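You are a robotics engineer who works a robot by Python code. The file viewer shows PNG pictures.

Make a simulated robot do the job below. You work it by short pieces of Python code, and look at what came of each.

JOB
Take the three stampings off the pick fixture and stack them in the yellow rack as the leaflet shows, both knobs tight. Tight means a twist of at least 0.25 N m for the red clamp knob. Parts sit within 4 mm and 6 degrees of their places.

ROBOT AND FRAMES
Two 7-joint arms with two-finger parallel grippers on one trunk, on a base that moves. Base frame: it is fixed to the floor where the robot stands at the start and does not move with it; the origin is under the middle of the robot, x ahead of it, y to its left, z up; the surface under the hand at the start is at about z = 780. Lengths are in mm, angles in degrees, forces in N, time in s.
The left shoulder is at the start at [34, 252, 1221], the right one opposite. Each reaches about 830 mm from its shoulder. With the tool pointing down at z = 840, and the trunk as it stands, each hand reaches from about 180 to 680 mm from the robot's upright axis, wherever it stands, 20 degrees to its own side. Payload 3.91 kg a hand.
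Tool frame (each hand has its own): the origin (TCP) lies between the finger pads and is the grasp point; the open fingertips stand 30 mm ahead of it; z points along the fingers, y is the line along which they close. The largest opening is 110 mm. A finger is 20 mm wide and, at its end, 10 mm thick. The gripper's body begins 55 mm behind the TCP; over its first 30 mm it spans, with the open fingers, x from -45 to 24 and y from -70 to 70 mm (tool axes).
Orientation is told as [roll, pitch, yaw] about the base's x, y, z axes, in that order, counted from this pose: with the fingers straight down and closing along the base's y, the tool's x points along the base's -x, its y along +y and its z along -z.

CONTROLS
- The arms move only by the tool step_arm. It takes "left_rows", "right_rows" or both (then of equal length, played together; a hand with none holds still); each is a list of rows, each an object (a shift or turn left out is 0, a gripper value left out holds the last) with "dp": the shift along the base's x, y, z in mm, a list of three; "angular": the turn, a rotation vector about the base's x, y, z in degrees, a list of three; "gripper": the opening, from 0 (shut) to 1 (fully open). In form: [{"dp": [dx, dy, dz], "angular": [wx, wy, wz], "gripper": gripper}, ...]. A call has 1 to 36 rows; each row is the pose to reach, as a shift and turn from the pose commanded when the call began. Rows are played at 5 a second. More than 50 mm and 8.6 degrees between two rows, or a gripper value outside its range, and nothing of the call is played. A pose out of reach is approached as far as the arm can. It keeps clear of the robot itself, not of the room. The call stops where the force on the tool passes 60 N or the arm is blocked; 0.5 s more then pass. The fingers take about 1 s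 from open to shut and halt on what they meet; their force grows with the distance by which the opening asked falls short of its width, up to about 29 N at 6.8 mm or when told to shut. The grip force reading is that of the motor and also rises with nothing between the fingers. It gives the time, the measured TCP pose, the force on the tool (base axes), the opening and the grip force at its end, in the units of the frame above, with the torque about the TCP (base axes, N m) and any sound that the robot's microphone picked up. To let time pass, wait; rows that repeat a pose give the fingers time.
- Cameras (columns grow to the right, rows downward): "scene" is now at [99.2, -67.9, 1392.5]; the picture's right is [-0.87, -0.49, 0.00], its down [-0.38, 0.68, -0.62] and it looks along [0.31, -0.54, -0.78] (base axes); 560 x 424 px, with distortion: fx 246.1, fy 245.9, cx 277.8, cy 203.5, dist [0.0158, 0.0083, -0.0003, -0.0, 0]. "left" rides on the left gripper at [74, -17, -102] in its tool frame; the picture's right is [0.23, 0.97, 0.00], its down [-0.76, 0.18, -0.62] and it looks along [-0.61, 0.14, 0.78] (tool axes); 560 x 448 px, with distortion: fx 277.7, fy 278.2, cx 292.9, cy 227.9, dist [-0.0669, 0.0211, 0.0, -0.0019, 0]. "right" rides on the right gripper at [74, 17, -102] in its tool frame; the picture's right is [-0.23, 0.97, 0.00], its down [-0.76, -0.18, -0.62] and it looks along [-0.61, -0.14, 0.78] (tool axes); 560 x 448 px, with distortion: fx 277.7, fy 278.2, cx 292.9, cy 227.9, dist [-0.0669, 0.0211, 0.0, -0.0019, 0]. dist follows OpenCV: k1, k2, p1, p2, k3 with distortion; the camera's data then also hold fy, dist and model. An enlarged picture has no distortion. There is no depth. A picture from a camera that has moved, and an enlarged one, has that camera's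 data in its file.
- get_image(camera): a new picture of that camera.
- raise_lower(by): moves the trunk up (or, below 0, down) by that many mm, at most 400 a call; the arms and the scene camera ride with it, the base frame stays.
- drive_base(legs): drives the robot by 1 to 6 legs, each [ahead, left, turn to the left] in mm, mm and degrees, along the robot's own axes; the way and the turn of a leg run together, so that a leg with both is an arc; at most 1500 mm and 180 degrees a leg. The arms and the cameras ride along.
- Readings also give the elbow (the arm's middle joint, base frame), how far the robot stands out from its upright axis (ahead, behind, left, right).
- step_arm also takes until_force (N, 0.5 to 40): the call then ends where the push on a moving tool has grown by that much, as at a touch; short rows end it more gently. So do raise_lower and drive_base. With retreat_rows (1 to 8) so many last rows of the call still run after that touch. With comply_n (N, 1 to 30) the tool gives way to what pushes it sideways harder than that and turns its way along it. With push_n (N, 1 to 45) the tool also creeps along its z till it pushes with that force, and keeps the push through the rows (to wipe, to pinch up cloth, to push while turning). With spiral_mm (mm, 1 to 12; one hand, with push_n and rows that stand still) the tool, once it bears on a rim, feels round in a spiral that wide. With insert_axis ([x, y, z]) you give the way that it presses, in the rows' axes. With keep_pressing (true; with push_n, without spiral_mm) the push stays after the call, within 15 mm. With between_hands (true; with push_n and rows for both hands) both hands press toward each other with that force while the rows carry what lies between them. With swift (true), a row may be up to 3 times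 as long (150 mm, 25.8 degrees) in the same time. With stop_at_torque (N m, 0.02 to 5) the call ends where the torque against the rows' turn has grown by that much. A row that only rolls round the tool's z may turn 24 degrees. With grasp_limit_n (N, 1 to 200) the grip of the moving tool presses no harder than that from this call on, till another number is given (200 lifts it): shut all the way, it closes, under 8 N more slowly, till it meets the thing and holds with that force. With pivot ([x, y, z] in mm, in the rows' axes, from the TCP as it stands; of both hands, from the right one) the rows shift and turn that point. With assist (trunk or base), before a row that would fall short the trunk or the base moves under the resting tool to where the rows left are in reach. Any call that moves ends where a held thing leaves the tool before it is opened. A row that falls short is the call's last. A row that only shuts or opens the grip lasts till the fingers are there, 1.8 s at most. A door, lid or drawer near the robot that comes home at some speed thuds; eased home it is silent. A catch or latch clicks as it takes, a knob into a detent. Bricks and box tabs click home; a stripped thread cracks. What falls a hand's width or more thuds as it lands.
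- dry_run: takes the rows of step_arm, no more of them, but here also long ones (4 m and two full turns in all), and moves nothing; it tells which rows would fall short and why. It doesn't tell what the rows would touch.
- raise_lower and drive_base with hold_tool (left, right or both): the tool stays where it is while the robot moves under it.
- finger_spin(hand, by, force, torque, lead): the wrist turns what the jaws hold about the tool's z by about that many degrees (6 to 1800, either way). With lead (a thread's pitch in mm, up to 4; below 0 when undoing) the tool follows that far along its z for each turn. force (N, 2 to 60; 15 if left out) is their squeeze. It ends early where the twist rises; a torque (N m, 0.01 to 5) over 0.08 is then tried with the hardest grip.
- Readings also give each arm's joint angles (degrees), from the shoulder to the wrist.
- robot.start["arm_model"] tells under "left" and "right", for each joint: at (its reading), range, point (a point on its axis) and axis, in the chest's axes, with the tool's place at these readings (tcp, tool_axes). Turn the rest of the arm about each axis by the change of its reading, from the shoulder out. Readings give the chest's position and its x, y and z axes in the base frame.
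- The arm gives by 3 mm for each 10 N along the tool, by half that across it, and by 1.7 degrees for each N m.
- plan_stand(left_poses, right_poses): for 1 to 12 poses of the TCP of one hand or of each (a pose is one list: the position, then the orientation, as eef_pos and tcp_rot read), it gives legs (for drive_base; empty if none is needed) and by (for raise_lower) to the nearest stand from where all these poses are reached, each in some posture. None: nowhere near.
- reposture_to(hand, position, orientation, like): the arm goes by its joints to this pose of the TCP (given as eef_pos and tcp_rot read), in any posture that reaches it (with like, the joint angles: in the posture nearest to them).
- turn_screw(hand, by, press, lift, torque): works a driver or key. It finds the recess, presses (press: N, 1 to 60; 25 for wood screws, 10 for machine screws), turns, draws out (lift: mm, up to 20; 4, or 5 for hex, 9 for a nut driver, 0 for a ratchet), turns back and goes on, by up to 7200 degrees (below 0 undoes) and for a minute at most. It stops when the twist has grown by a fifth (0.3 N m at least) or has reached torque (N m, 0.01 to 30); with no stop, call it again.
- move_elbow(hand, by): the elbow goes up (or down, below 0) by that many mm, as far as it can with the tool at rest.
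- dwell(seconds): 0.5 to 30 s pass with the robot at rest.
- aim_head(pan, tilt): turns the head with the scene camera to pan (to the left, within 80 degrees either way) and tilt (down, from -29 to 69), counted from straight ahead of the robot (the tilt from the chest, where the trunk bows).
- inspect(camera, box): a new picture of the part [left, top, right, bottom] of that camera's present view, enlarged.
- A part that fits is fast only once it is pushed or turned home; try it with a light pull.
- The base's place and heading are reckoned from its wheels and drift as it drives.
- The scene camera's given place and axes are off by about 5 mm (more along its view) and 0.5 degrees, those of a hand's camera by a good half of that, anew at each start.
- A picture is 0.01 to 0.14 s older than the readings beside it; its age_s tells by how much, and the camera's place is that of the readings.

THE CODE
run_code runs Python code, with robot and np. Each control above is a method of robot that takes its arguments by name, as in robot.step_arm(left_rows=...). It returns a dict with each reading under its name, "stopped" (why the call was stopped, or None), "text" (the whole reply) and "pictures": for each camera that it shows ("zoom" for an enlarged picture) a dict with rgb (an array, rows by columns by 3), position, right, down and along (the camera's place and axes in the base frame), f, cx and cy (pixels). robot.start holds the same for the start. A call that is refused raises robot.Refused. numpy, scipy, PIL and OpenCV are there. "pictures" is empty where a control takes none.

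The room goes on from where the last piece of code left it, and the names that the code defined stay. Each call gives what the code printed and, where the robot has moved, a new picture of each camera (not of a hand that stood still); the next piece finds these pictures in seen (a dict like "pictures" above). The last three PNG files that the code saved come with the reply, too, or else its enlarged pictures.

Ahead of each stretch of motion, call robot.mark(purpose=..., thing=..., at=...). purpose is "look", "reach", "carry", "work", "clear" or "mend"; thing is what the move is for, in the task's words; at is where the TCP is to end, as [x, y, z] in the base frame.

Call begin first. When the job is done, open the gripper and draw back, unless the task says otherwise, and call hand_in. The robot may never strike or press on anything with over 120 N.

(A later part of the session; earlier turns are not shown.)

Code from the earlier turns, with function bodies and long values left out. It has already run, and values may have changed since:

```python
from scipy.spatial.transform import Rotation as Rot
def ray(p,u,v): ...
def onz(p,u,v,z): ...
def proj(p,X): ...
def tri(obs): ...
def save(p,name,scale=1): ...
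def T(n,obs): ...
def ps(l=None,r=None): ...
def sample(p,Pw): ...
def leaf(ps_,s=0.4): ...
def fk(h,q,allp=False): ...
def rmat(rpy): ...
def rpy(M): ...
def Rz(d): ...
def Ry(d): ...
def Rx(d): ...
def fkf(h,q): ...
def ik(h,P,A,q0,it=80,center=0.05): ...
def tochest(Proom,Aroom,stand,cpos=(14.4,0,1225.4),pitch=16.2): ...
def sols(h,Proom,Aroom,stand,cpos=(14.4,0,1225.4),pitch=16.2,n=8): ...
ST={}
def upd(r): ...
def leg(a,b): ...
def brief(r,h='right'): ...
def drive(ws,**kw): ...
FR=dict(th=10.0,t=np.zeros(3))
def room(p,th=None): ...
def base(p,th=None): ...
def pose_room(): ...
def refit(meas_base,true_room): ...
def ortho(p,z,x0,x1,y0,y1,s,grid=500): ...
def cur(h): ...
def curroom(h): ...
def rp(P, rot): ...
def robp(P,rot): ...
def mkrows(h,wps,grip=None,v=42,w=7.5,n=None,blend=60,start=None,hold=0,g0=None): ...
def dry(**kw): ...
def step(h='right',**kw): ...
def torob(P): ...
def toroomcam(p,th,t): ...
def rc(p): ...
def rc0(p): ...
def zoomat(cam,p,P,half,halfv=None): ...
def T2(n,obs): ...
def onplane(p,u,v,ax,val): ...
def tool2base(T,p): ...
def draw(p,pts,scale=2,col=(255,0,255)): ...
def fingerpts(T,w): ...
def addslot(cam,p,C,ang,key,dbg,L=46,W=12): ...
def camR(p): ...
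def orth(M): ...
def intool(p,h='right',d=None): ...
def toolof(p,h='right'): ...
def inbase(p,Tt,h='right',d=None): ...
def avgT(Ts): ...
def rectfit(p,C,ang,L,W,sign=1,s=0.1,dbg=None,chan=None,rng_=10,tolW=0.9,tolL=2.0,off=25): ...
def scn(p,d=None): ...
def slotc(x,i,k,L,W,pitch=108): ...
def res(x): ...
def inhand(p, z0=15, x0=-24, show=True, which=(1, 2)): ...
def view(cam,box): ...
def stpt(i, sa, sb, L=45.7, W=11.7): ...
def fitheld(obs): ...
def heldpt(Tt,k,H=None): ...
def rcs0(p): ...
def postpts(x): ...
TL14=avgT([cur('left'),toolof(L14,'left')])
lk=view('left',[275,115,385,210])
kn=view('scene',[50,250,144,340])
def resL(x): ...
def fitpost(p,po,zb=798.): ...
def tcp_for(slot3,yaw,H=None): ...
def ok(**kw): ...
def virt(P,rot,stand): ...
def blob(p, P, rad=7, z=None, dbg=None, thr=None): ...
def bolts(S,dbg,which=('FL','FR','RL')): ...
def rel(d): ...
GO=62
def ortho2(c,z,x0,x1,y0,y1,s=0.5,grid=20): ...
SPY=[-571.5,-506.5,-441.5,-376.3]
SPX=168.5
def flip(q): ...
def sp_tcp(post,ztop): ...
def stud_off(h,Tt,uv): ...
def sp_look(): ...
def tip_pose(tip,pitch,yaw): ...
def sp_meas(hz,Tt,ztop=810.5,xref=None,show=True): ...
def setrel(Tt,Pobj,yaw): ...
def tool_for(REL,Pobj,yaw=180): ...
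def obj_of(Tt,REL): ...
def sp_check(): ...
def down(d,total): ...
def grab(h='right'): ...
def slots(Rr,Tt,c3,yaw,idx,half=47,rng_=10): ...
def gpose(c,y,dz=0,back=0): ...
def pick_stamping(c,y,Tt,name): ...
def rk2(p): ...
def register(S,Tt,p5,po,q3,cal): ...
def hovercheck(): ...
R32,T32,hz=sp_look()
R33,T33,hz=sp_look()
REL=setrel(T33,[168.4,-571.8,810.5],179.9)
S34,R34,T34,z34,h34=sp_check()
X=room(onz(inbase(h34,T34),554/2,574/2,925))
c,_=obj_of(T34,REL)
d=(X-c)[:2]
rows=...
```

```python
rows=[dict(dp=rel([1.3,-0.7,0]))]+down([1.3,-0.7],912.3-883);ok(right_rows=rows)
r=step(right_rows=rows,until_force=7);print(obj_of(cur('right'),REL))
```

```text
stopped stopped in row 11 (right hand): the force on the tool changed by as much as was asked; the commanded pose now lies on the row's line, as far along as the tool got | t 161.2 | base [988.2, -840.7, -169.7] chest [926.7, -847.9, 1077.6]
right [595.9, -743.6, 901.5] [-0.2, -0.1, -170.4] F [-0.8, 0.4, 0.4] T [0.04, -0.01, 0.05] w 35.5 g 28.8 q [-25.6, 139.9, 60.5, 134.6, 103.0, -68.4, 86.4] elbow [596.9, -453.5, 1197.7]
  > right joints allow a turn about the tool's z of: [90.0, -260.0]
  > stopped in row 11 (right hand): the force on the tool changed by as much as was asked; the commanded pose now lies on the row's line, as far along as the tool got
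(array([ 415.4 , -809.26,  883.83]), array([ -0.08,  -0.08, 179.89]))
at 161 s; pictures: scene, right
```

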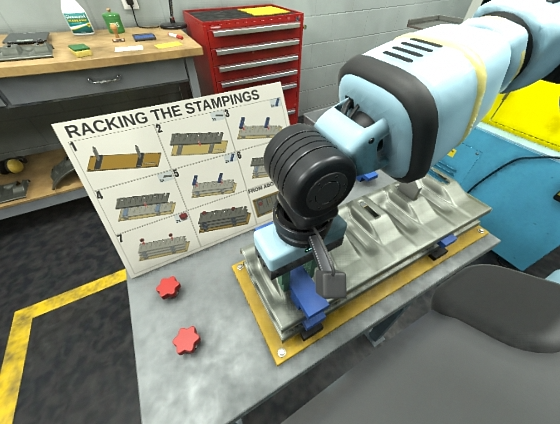

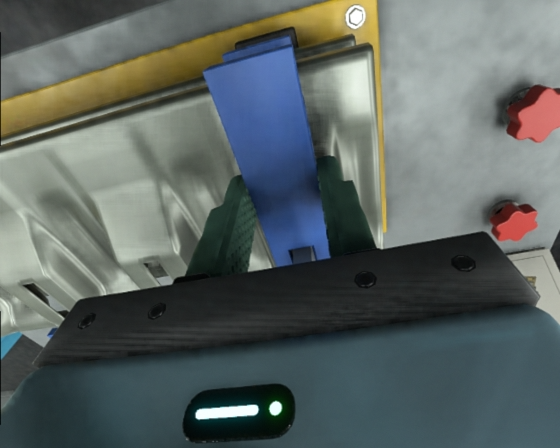

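```python
robot.mark(purpose='clear',thing='third spacer',at=list(base([478,-809,945])))
r=step(right_rows=[dict(gripper=54/110)])
P,rr=curroom('right')
rows=mkrows('right',[rp([P[0]+2,P[1],950],[0,0,180]),rp([400,-640,955],[0,0,180]),rp([SPX+GO+10,SPY[2]-5,905],[0,0,180]),rp([SPX+GO-1,SPY[2],860],[0,0,180])],v=42,blend=45)
print(len(rows));ok(right_rows=rows)
robot.mark(purpose='reach',thing='fourth spacer',at=list(base([SPX+GO,SPY[2],828])))
r=step(right_rows=rows)
R35,T35,hz=sp_look();sp_meas(hz,T35)
```

```text
stopped None | t 161.8 | base [988.2, -840.7, -169.7] chest [926.7, -847.8, 1077.6]
right [595.9, -743.6, 901.4] [-0.2, -0.1, -170.4] F [0.1, -0.4, 0.1] T [-0.02, -0.01, 0.01] w 54.3 g 0.1 q [-25.7, 139.9, 60.5, 134.6, 103.0, -68.4, 86.5] elbow [596.1, -455.3, 1200.0]
  > right joints allow a turn about the tool's z of: [90.0, -260.0]
15
stopped None | t 165.2 | base [988.2, -840.7, -169.7] chest [926.9, -847.3, 1078.8]
right [293.8, -419.7, 860.7] [0.2, 0.3, -170.3] F [0.4, -0.1, -0.3] T [-0.01, 0.0, 0.01] w 54.3 g 0.2 q [-44.4, 130.0, 55.5, 51.9, 112.3, -77.7, -2.5] elbow [595.0, -407.3, 1106.3]
  > right joints allow a turn about the tool's z of: [180.0, -170.0]
[ 231.29 -440.88  860.96] [   0.21    0.31 -179.81]
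at 165 s; pictures: scene, right, a.png
```

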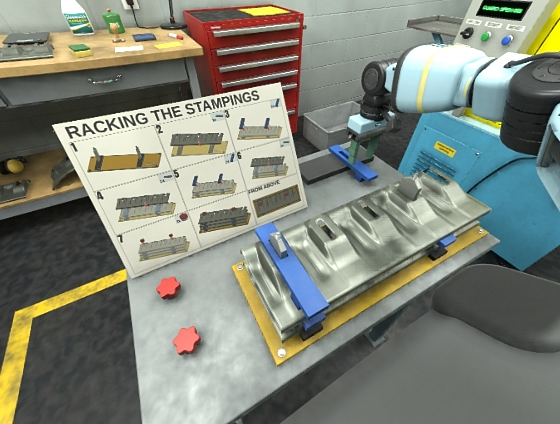

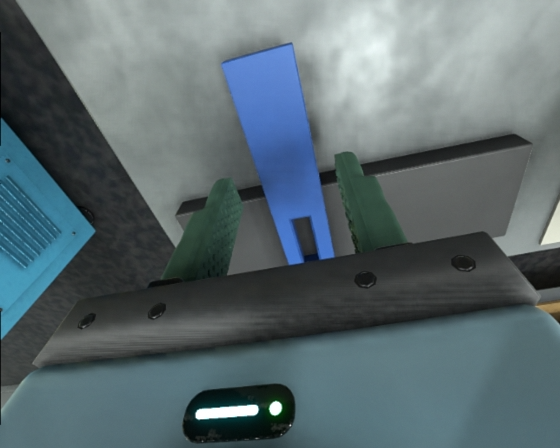

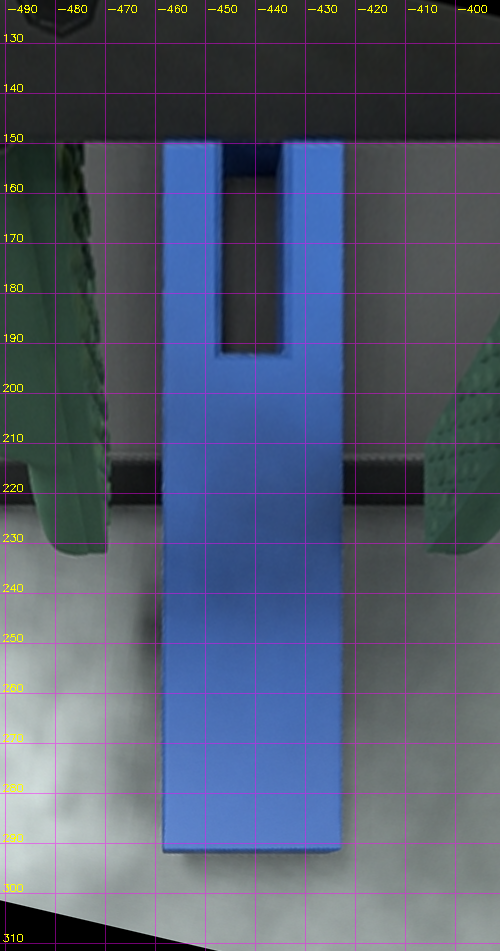

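```python
rows=mkrows('right',[rp([229.5,-440.5,828.5],[0,0,180])],start=T35,v=14)
ok(right_rows=rows);r=step(right_rows=rows)
r=step(right_rows=[dict(gripper=0)])
R36,T36,hz=sp_look();sp_meas(hz,T36)
```

```text
stopped None | t 166.7 | base [988.2, -840.7, -169.7] chest [927.1, -847.3, 1078.8]
right [290.6, -418.8, 828.4] [-0.1, -0.1, -170.9] F [0.4, -1.0, -0.3] T [0.02, -0.02, 0.02] w 54.3 g 0.1 q [-48.2, 130.7, 55.4, 50.8, 112.7, -73.7, -2.3] elbow [590.8, -412.7, 1093.1]
  > right joints allow a turn about the tool's z of: [180.0, -170.0]
stopped None | t 167.2 | base [988.2, -840.7, -169.7] chest [927.0, -847.3, 1078.7]
right [290.6, -418.7, 828.5] [-0.1, -0.1, -171.0] F [0.5, 0.3, 0.0] T [-0.03, 0.02, 0.0] w 35.1 g 29.5 q [-48.2, 130.7, 55.4, 50.8, 112.7, -73.7, -2.3] elbow [590.8, -412.7, 1093.1]
  > right joints allow a turn about the tool's z of: [180.0, -170.0]
[ 228.99 -439.67  828.8 ] [ -0.07  -0.12 179.53]
at 167 s; pictures: scene, right, a.png
```

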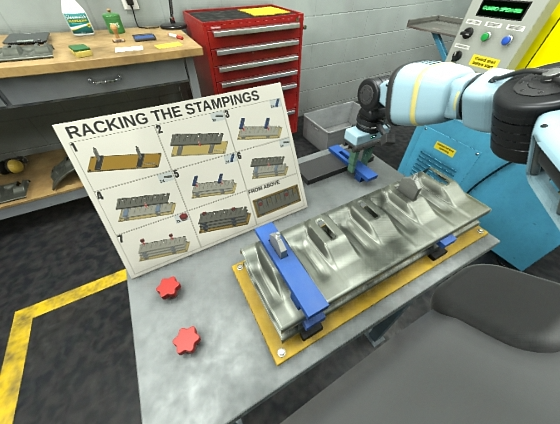

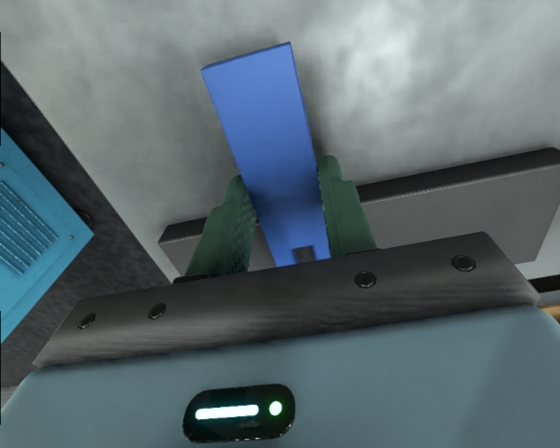

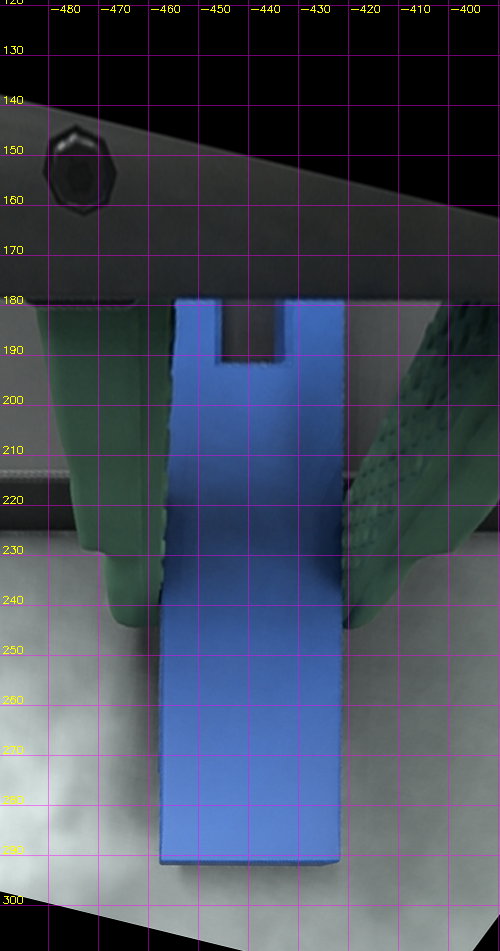

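```python
REL=setrel(T36,[167.3,-438.7,810.5],179.55)
rows=mkrows('right',[tool_for(REL,[178,-440,890]),tool_for(REL,[260,-447,973]),tool_for(REL,[416.5,-488,970]),tool_for(REL,[416.5,-488,942])],start=T36,v=40,blend=35)
print(len(rows));ok(right_rows=rows)
robot.mark(purpose='carry',thing='fourth spacer',at=list(tool_for(REL,[416.5,-488,883])[0]))
r=step(right_rows=rows)
S37,R37,T37,z37,h37=sp_check();save(h37,'b.png',2)
```

```text
12
stopped None | t 170.1 | base [988.2, -840.7, -169.7] chest [925.7, -847.0, 1076.1]
right [543.4, -427.2, 959.8] [-0.1, -0.1, -170.5] F [-0.1, -0.5, -0.6] T [0.02, -0.03, -0.02] w 35.0 g 28.8 q [-3.1, 84.8, 53.9, 119.6, 95.4, -108.3, 27.6] elbow [793.9, -276.4, 1050.4]
  > right joints allow a turn about the tool's z of: [140.0, -200.0]
slot by arm [ 415.16 -489.15  942.07] [  -0.11    0.03 -179.87]
at 170 s; pictures: scene, right, a.png, b.png
```

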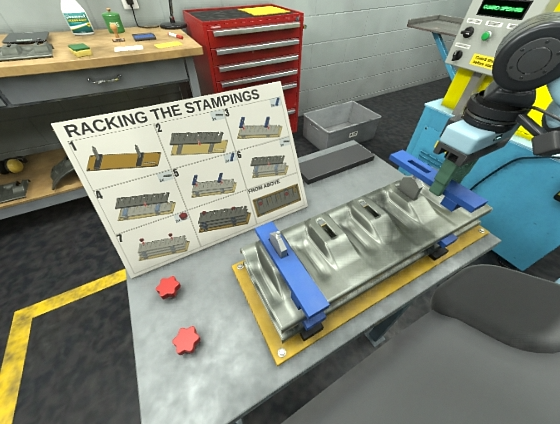

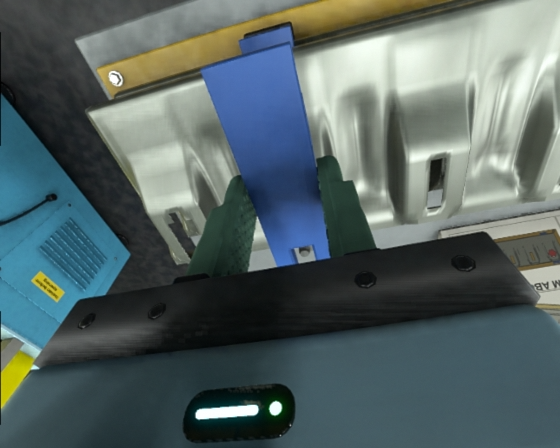

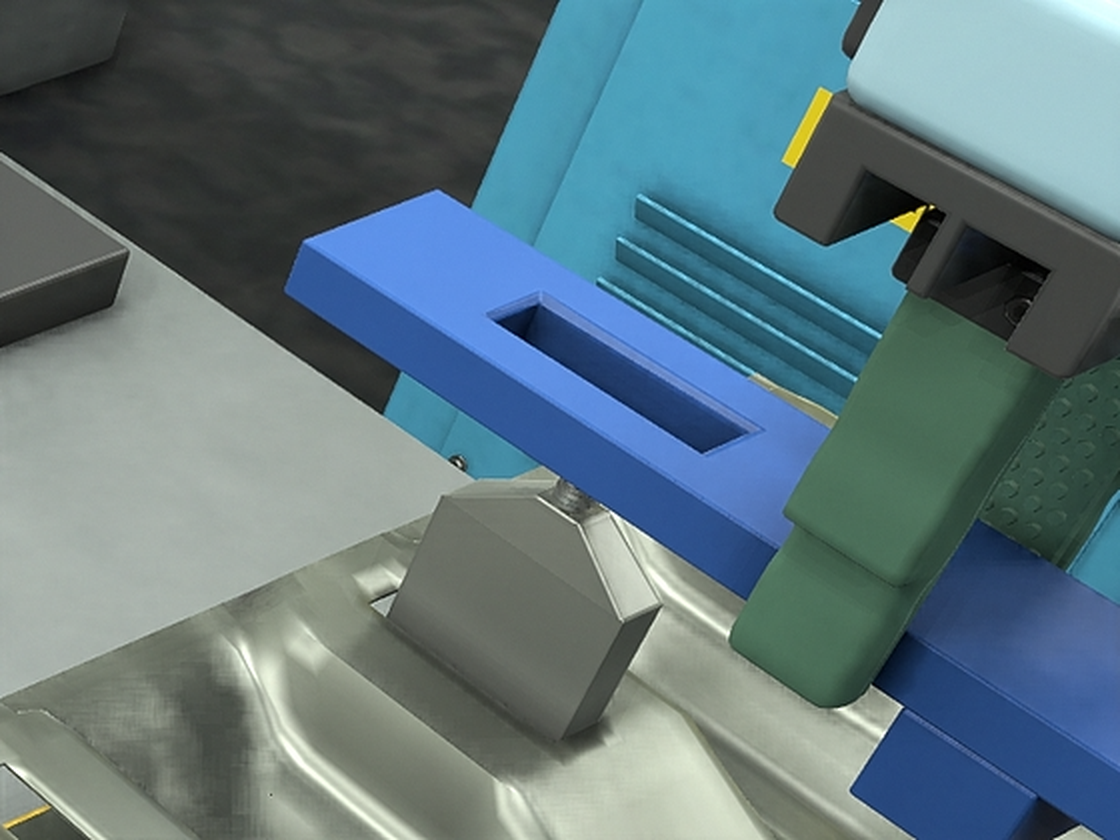

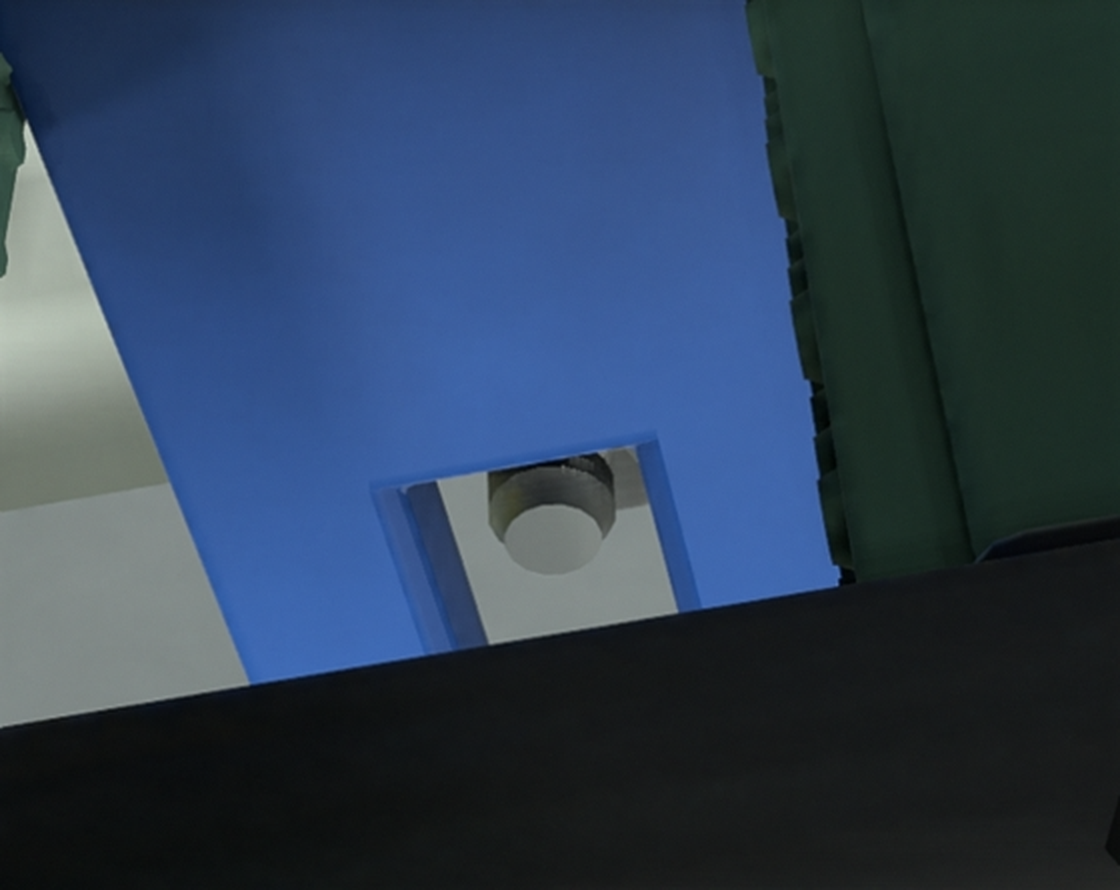

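```python
X=room(onz(inbase(h37,T37),553/2,539/2,925));c,_=obj_of(T37,REL);d=(X-c)[:2];print(X,c,d)
cz=rc(scn(z37))
sh=np.mean([onz(cz,u/2,v/2,901) for u,v in[(622,623),(662,605),(442,497),(476,481)]],0)
so=np.mean([onz(cz,u/2,v/2,c[2]) for u,v in[(486,315),(540,291),(765,428),(705,455)]],0);d2=(sh-so)[:2];print(sh,so,d2)
d=(d+d2)/2
if np.abs(d).max()<4:
    rows=down(d,c[2]-883);ok(right_rows=rows)
    r=step(right_rows=rows,until_force=7);print(obj_of(cur('right'),REL))
```

```text
[ 417.21 -487.47  925.  ] [ 415.16 -489.15  942.07] [2.06 1.68]
[ 418.07 -486.97  901.  ] [ 416.31 -488.84  942.07] [1.76 1.86]
stopped stopped in row 16 (right hand): the force on the tool changed by as much as was asked; the commanded pose now lies on the row's line, as far along as the tool got | t 173.7 | base [988.2, -840.7, -169.7] chest [928.8, -847.2, 1077.2]
right [546.4, -425.8, 902.1] [0.0, -0.1, -170.5] F [-0.3, 0.3, 0.9] T [-0.02, 0.0, 0.04] w 35.0 g 29.4 q [-9.3, 81.0, 50.4, 121.7, 88.7, -101.0, 26.0] elbow [809.9, -275.1, 1033.0]
  > right joints allow a turn about the tool's z of: [140.0, -190.0]
  > stopped in row 16 (right hand): the force on the tool changed by as much as was asked; the commanded pose now lies on the row's line, as far along as the tool got
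(array([ 418.13, -487.78,  883.78]), array([   0.07,    0.02, -179.96]))
at 174 s; pictures: scene, right
```

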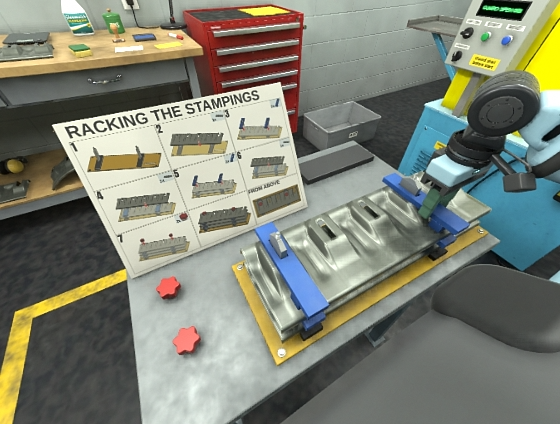

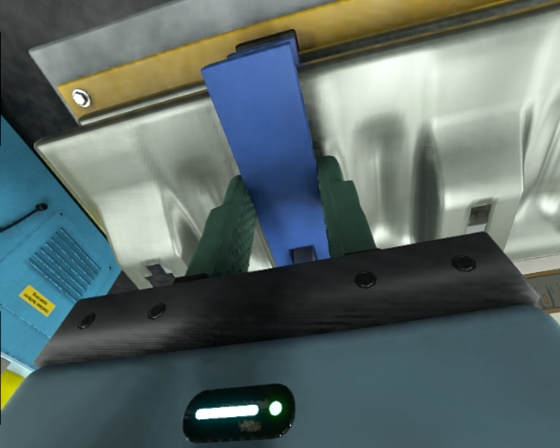

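```python
robot.mark(purpose='clear',thing='fourth spacer',at=list(base([430,-570,990])))
r=step(right_rows=[dict(gripper=58/110)])
P,rr=curroom('right')
rows=mkrows('right',[rp(P+[0,0,70],[0,0,178]),rp([420,-570,990],[0,0,158])],v=40,blend=35)
for k,row in enumerate(rows): row['gripper']=58/110 if k<2 else 76/110
ok(right_rows=rows);r=step(right_rows=rows)
FL_=(890,-528,122);Pc,Ac=cur('right')
dry(right_rows=[dict(dp=list(virt(P,[0,0,y],FL_)[0]-Pc),angular=list(Rot.from_matrix(virt(P,[0,0,y],FL_)[1]@Ac.T).as_rotvec(degrees=True))) for P,y in [([1100,220,900],90),([1102,246,795],90),([1102,185,850],90),([1102,185,1008],90),([1050,20,1008],118)]])
```

```text
stopped None | t 174.3 | base [988.2, -840.7, -169.7] chest [928.8, -847.2, 1077.3]
right [546.6, -426.1, 901.5] [0.0, -0.1, -170.5] F [0.4, -0.4, -0.9] T [-0.01, 0.05, 0.01] w 58.1 g 0.0 q [-9.2, 80.8, 50.5, 122.0, 88.6, -101.2, 26.1] elbow [811.3, -278.1, 1032.4]
  > right joints allow a turn about the tool's z of: [140.0, -190.0]
stopped None | t 176.1 | base [988.2, -840.7, -169.7] chest [928.8, -847.1, 1077.3]
right [498.5, -515.3, 991.7] [-0.2, 0.2, 167.4] F [-0.3, -0.2, 0.2] T [0.04, 0.0, -0.01] w 76.0 g 0.0 q [-6.8, 105.5, 52.0, 115.4, 106.3, -95.8, 60.3] elbow [724.4, -309.1, 1145.5]
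  > right joints allow a turn about the tool's z of: [110.0, -230.0]
dry: every row is in reach
at 176 s; pictures: scene, right
```

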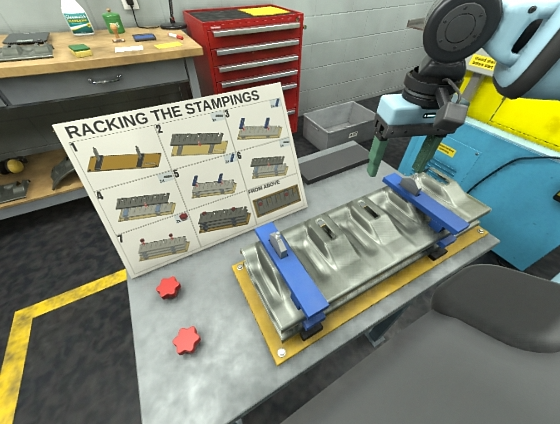

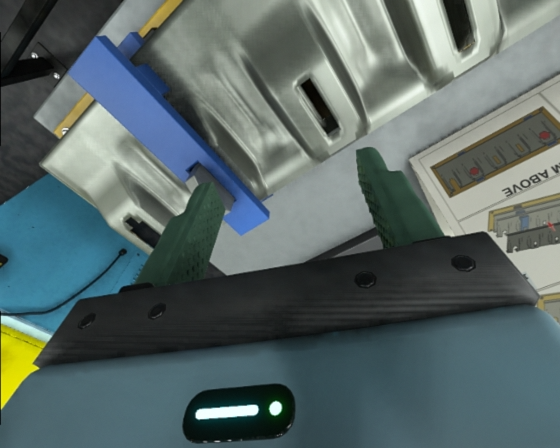

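```python
robot.mark(purpose='reach',thing='third stamping',at=list(base([1102,246,795])))
r=drive([(885,-755,150),FL_])
r=upd(robot.aim_head(pan=-38,tilt=36))
R38,T38=grab()
```

```text
[[17.9, -220.5, -30.81], [155.6, -168.4, -28.0]]
stopped stopped in leg 2: the robot was blocked (the scanner: something stands in the base's way); the commanded pose is now the measured one | t 184.6 | base [952.8, -431.8, 134.5] chest [910.3, -389.4, 1079.2]
left [418.1, -464.9, 1060.1] [0.0, 0.1, 74.7] F [-0.1, 0.9, 0.5] T [-0.04, 0.0, -0.02] w 109.9 g 0.1 q [155.8, 82.1, -90.6, 122.0, 112.9, -115.0, -14.9] elbow [441.3, -738.3, 1109.3]
right [947.0, 150.8, 993.0] [0.0, -0.1, 111.6] F [-0.1, -0.5, 1.0] T [0.01, -0.01, 0.0] w 76.0 g 0.0 q [-6.7, 105.5, 52.0, 115.5, 106.1, -95.8, 60.2] elbow [1245.1, 78.2, 1143.5]
  > stops so far: 1
  > stopped in leg 2: the robot was blocked (the scanner: something stands in the base's way); the commanded pose is now the measured one
room [ 879.67 -561.1   125.01]
at 186 s; pictures: scene, right, left
```

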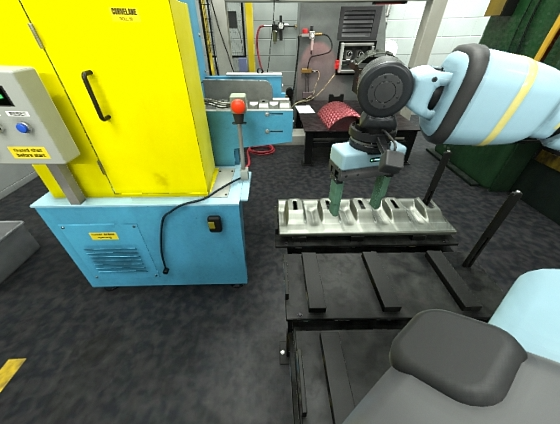

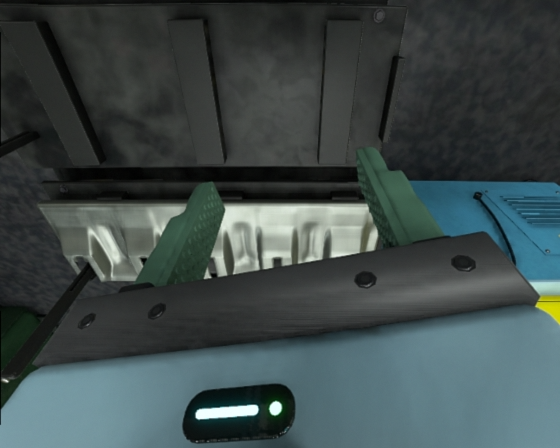

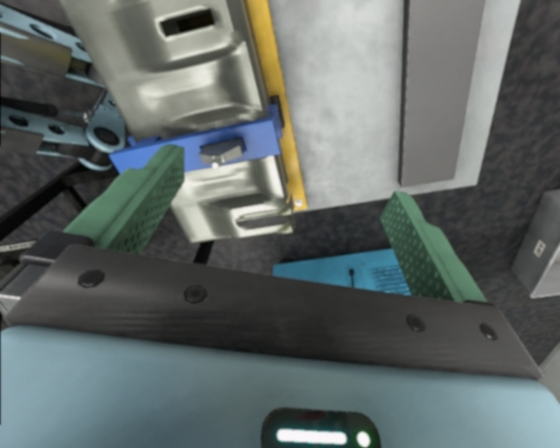

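```python
S38=seen['scene'];z=view('scene',[275,180,415,260]);c=scn(z);dbg=[]
g0=room(onz(scn(S38),296,206,781));print(g0)
cs=[room(rectfit(c,base(g0+[108*i,0,0]),90+FR['th'],45.7,11.7,dbg=dbg).mean(0)) for i in(0,2)];print(cs);save(np.hstack(dbg),'a.png');save(z,'b.png',2)
cL=cs[1]-[0,0,0];yL=90+np.degrees(np.arctan2((cs[1]-cs[0])[1],(cs[1]-cs[0])[0]));print(yL)
rows=mkrows('right',[gpose(cL,90,110,20),gpose(cL,90,42)],start=T38,v=40,grip=76/110)
dry(right_rows=rows+mkrows('right',[gpose(cL,90,-2,-6)],start=T38,n=1))
```

```text
[891.67 274.   781.  ]
[array([888.41, 279.7 , 781.  ]), array([1104.4,  273.8,  781. ])]
88.43530099180592
dry: every row is in reach
at 186 s; pictures: scene, a.png, b.png
```

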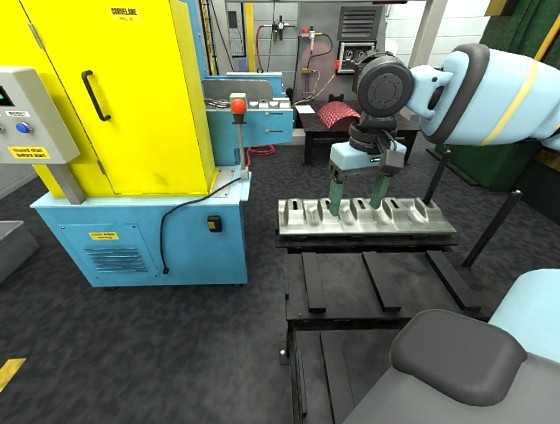

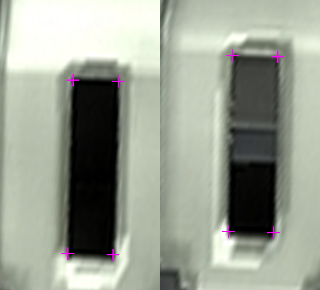

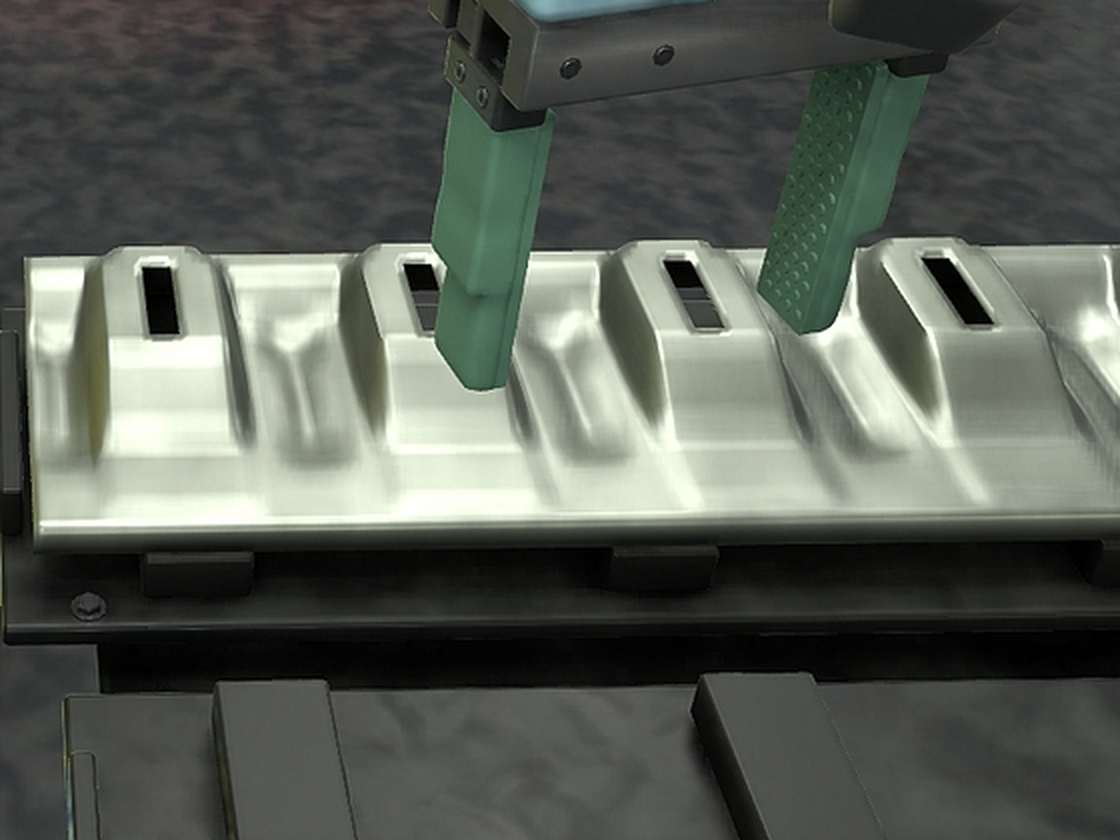

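```python
rows=mkrows('right',[gpose(cL,88.9,110,20),gpose(cL,88.9,42)],start=T38,v=40,grip=76/110)
ok(right_rows=rows);r=step(right_rows=rows);print(room(ST['right_elbow']))
R39,T39=grab();cL,yL=slots(R39,T39,cL,88.9,(2,3),65)
```

```text
stopped None | t 188.3 | base [952.8, -431.8, 134.5] chest [910.3, -389.5, 1079.5]
right [1040.0, 403.2, 834.6] [0.1, 0.1, 98.4] F [-0.9, -1.3, 0.4] T [0.01, 0.0, -0.01] w 76.0 g 0.1 q [-42.9, 119.9, 47.5, 48.3, 116.0, -74.2, 17.7] elbow [1146.2, 124.3, 1096.7]
  > right joints allow a turn about the tool's z of: [160.0, -190.0]
  > stops so far: 1
[1162.07  -44.48 1096.7 ]
slot3 [1103.07  271.08  781.52] yaw 88.75 rms 0.67
at 188 s; pictures: scene, right, a.png
```

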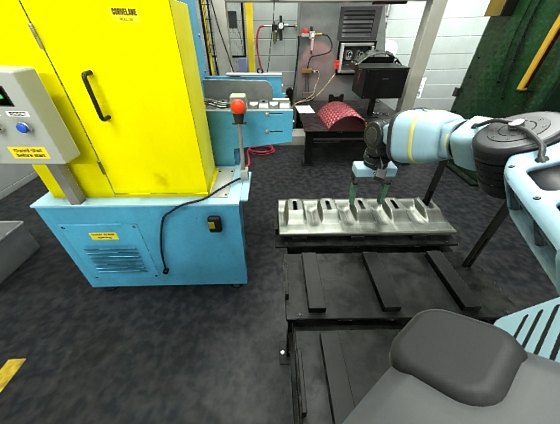

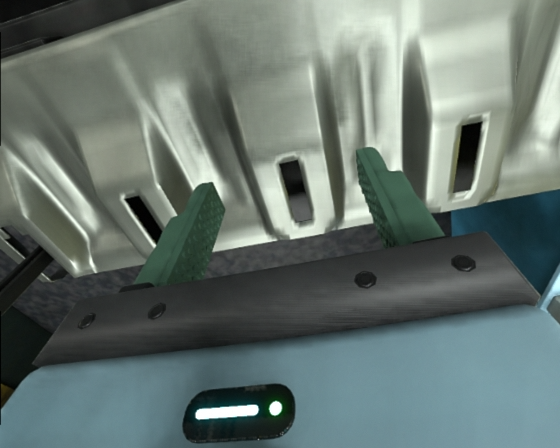

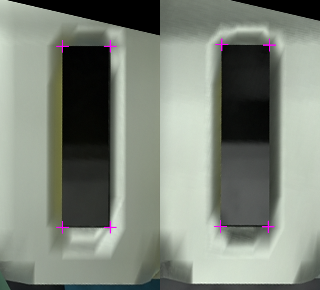

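```python
print(pick_stamping(cL,88.75,T39,'third stamping'))
k1=view('right',[200,130,400,290]);k1b=view('right',[450,130,560,240]);k1c=view('right',[70,210,170,290])
save(np.hstack([k1['rgb'],k1b['rgb'],k1c['rgb']]),'a.png')
```

```text
stopped None | t 190.8 | base [952.8, -431.8, 134.5] chest [910.3, -389.4, 1079.5]
right [1039.6, 402.4, 796.3] [0.1, 0.0, 98.4] F [-0.7, 0.1, 0.5] T [0.01, -0.01, 0.03] w 76.0 g 0.1 q [-48.5, 120.9, 48.0, 46.7, 118.2, -69.9, 16.8] elbow [1139.4, 126.6, 1082.0]
  > right joints allow a turn about the tool's z of: [160.0, -190.0]
  > stops so far: 1
stopped None | t 191.8 | base [952.8, -431.8, 134.5] chest [910.3, -389.4, 1079.5]
right [1039.5, 402.4, 796.3] [0.1, 0.0, 98.4] F [-0.6, 0.8, -0.2] T [-0.04, 0.05, -0.02] w 53.8 g 28.7 q [-48.5, 120.9, 48.0, 46.7, 118.2, -69.9, 16.8] elbow [1139.4, 126.6, 1082.0]
  > right joints allow a turn about the tool's z of: [160.0, -190.0]
  > stops so far: 1
stopped None | t 193.6 | base [952.8, -431.8, 134.5] chest [911.0, -390.1, 1078.1]
right [1039.4, 403.5, 822.4] [0.1, 0.1, 98.4] F [0.3, -0.2, -7.5] T [-0.01, -0.04, 0.0] w 53.8 g 29.2 q [-44.6, 120.2, 47.5, 47.9, 116.7, -72.8, 17.5] elbow [1143.0, 127.7, 1092.8]
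  > right joints allow a turn about the tool's z of: [160.0, -190.0]
  > stops so far: 1
True
at 194 s; pictures: scene, right, a.png
```

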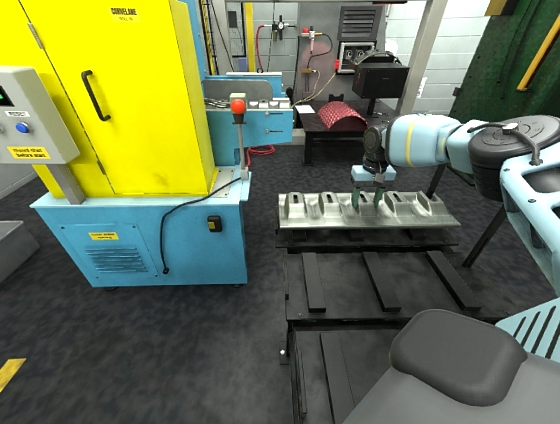

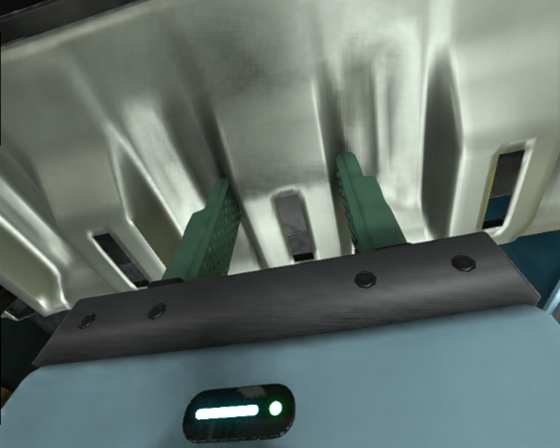

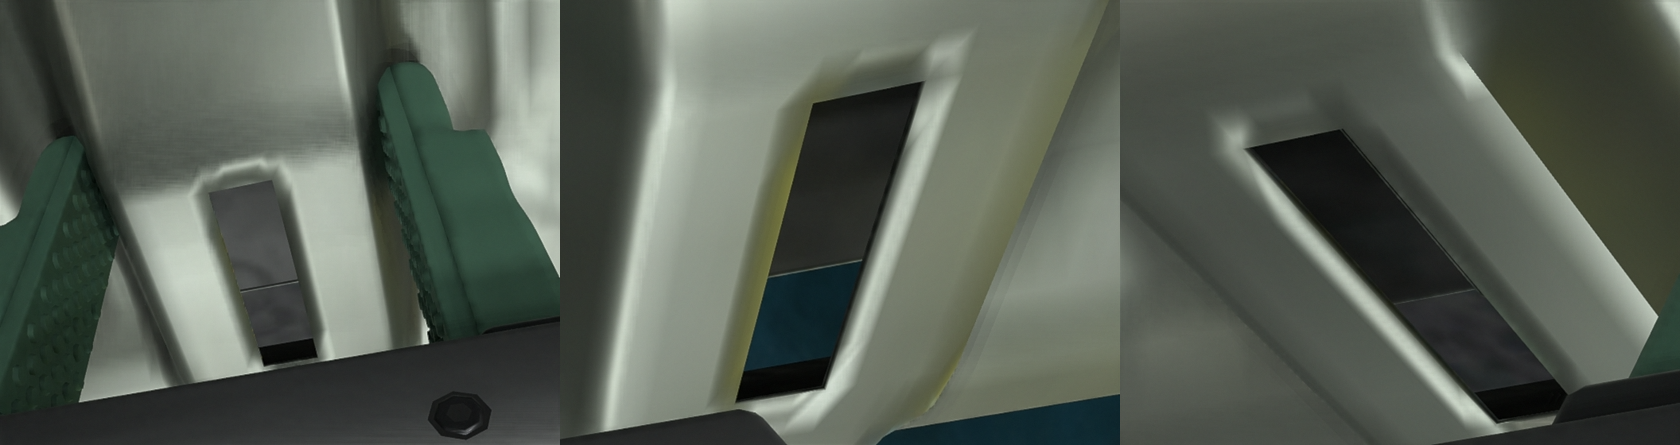

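```python
HELD=fitheld([(k1c,(1245-1120,149),(4,-1,-1)),(k1c,(1342-1120,129),(4,-1,1)),(k1,(209,193),(3,-1,-1)),(k1,(272,180),(3,-1,1)),(k1,(318,357),(3,1,1)),(k1,(264,366),(3,1,-1)),
 (k1b,(813-560,103),(2,-1,-1)),(k1b,(925-560,81),(2,-1,1)),(k1b,(825-560,388),(2,1,1)),(k1b,(735-560,403),(2,1,-1))])
P,rr=curroom('right');y=rr[2];b=Rz(y)@[-1,0,0]
rows=mkrows('right',[rp(P+58*b+[0,0,40],[0,0,y]),rp(np.r_[(P+60*b)[:2]+[-15,0],1020],[0,0,y]),robp([392,-430,1012],[0,0,-3])],v=32,blend=18,w=6)
print(len(rows));ok(right_rows=rows)
r=step(right_rows=rows)
```

```text
held [ 23.06   0.12 -15.52  -0.25  -0.2   -0.25] rms 0.5284563524664164
16
stopped None | t 197.2 | base [952.8, -431.8, 134.5] chest [912.1, -388.8, 1077.9]
right [986.2, 147.3, 1012.5] [-0.6, -0.3, 131.1] F [-0.9, -0.6, -7.0] T [-0.02, -0.01, -0.03] w 53.8 g 29.0 q [1.5, 98.6, 50.7, 117.8, 105.7, -103.9, 38.8] elbow [1273.3, 65.3, 1120.8]
  > right joints allow a turn about the tool's z of: [130.0, -210.0]
  > stops so far: 1
at 197 s; pictures: scene, right
```

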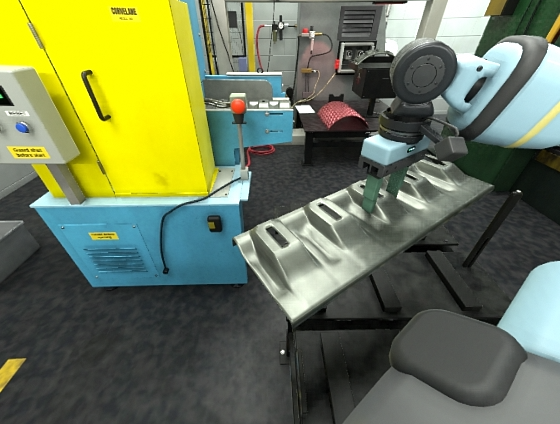

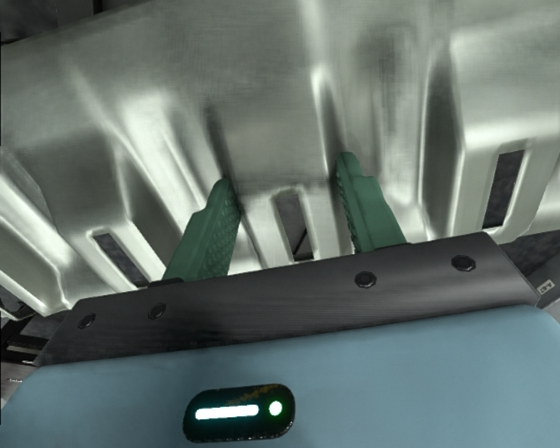

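```python
T2('knob2',[(toroomcam(scn(kn),8.93,np.array([13.08,10.48,0])),153,324),(toroomcam(inbase(lk,TL14,'left'),8.93,np.array([13.08,10.48,0])),698-560,149)])
T2('knob1',[(toroomcam(scn(kn),8.93,np.array([13.08,10.48,0])),290,79),(toroomcam(inbase(lk,TL14,'left'),8.93,np.array([13.08,10.48,0])),951-560,353)])
Pc,Ac=cur('right')
def vdry(seq,stand): dry(right_rows=[dict(dp=list(virt(P,[0,0,y],stand)[0]-Pc),angular=list(Rot.from_matrix(virt(P,[0,0,y],stand)[1]@Ac.T).as_rotvec(degrees=True))) for P,y in seq])
for K2 in[(850,-1170,180),(850,-1140,184)]:
    vdry([([441,-596,1000],180),([441,-596,925],180),([441,-596,990],180),([440,-900,990],180),([457,-1018,900],180),([457,-1018,822],180),([457,-1018,990],180),([417,-488,990],180),([417,-488,955],180),([417,-488,1000],180),([380,-900,990],180),([345,-1015,900],180),([345,-1015,822],180),([345,-1015,990],180),([417,-812,990],180),([417,-812,955],180)],K2)
```

```text
knob2 [  468.34 -1012.89   803.19] [0.5 0.5]
knob1 [  362.16 -1022.35   803.26] [0.4 0.4]
dry: every row is in reach
dry: every row is in reach
at 197 s; pictures: scene
```

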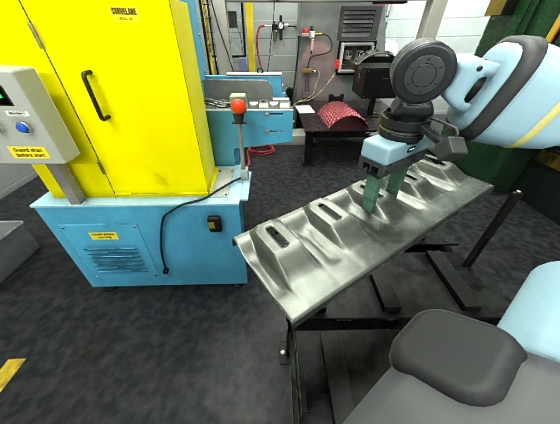

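```python
r=drive([(890,-760,150),(839,-970,180)])
r=upd(robot.aim_head(pan=-30,tilt=45))
S40=robot.get_image(camera='scene')['pictures']['scene'];R40,T40=grab()
p5=zoomat('scene',S40,base([417,-812,880]),47);save(p5,'b.png',2)
q3=zoomat('scene',S40,heldpt(T40,[0,162,0]),60);save(q3,'c.png',2)
```

```text
[[-143.1, 140.8, 24.99], [-5.1, 218.5, 30.0]]
stopped None | t 201.3 | base [984.3, -831.3, -170.2] chest [926.1, -844.0, 1077.9]
left [705.6, -1292.1, 1060.6] [0.0, 0.1, 129.9] F [0.6, -0.9, -0.4] T [-0.01, -0.01, -0.02] w 109.9 g 0.1 q [155.9, 82.1, -90.6, 121.9, 113.0, -115.0, -14.8] elbow [941.5, -1425.5, 1109.2]
right [528.1, -476.1, 1012.6] [-0.3, 0.0, -173.3] F [0.3, 0.5, -6.7] T [0.01, -0.03, -0.03] w 53.8 g 29.0 q [1.5, 98.7, 50.6, 117.5, 106.0, -104.0, 38.2] elbow [759.6, -288.2, 1121.1]
  > stops so far: 1
room [ 844.9  -960.33 -179.69]
at 202 s; pictures: scene, right, left, b.png, c.png
```

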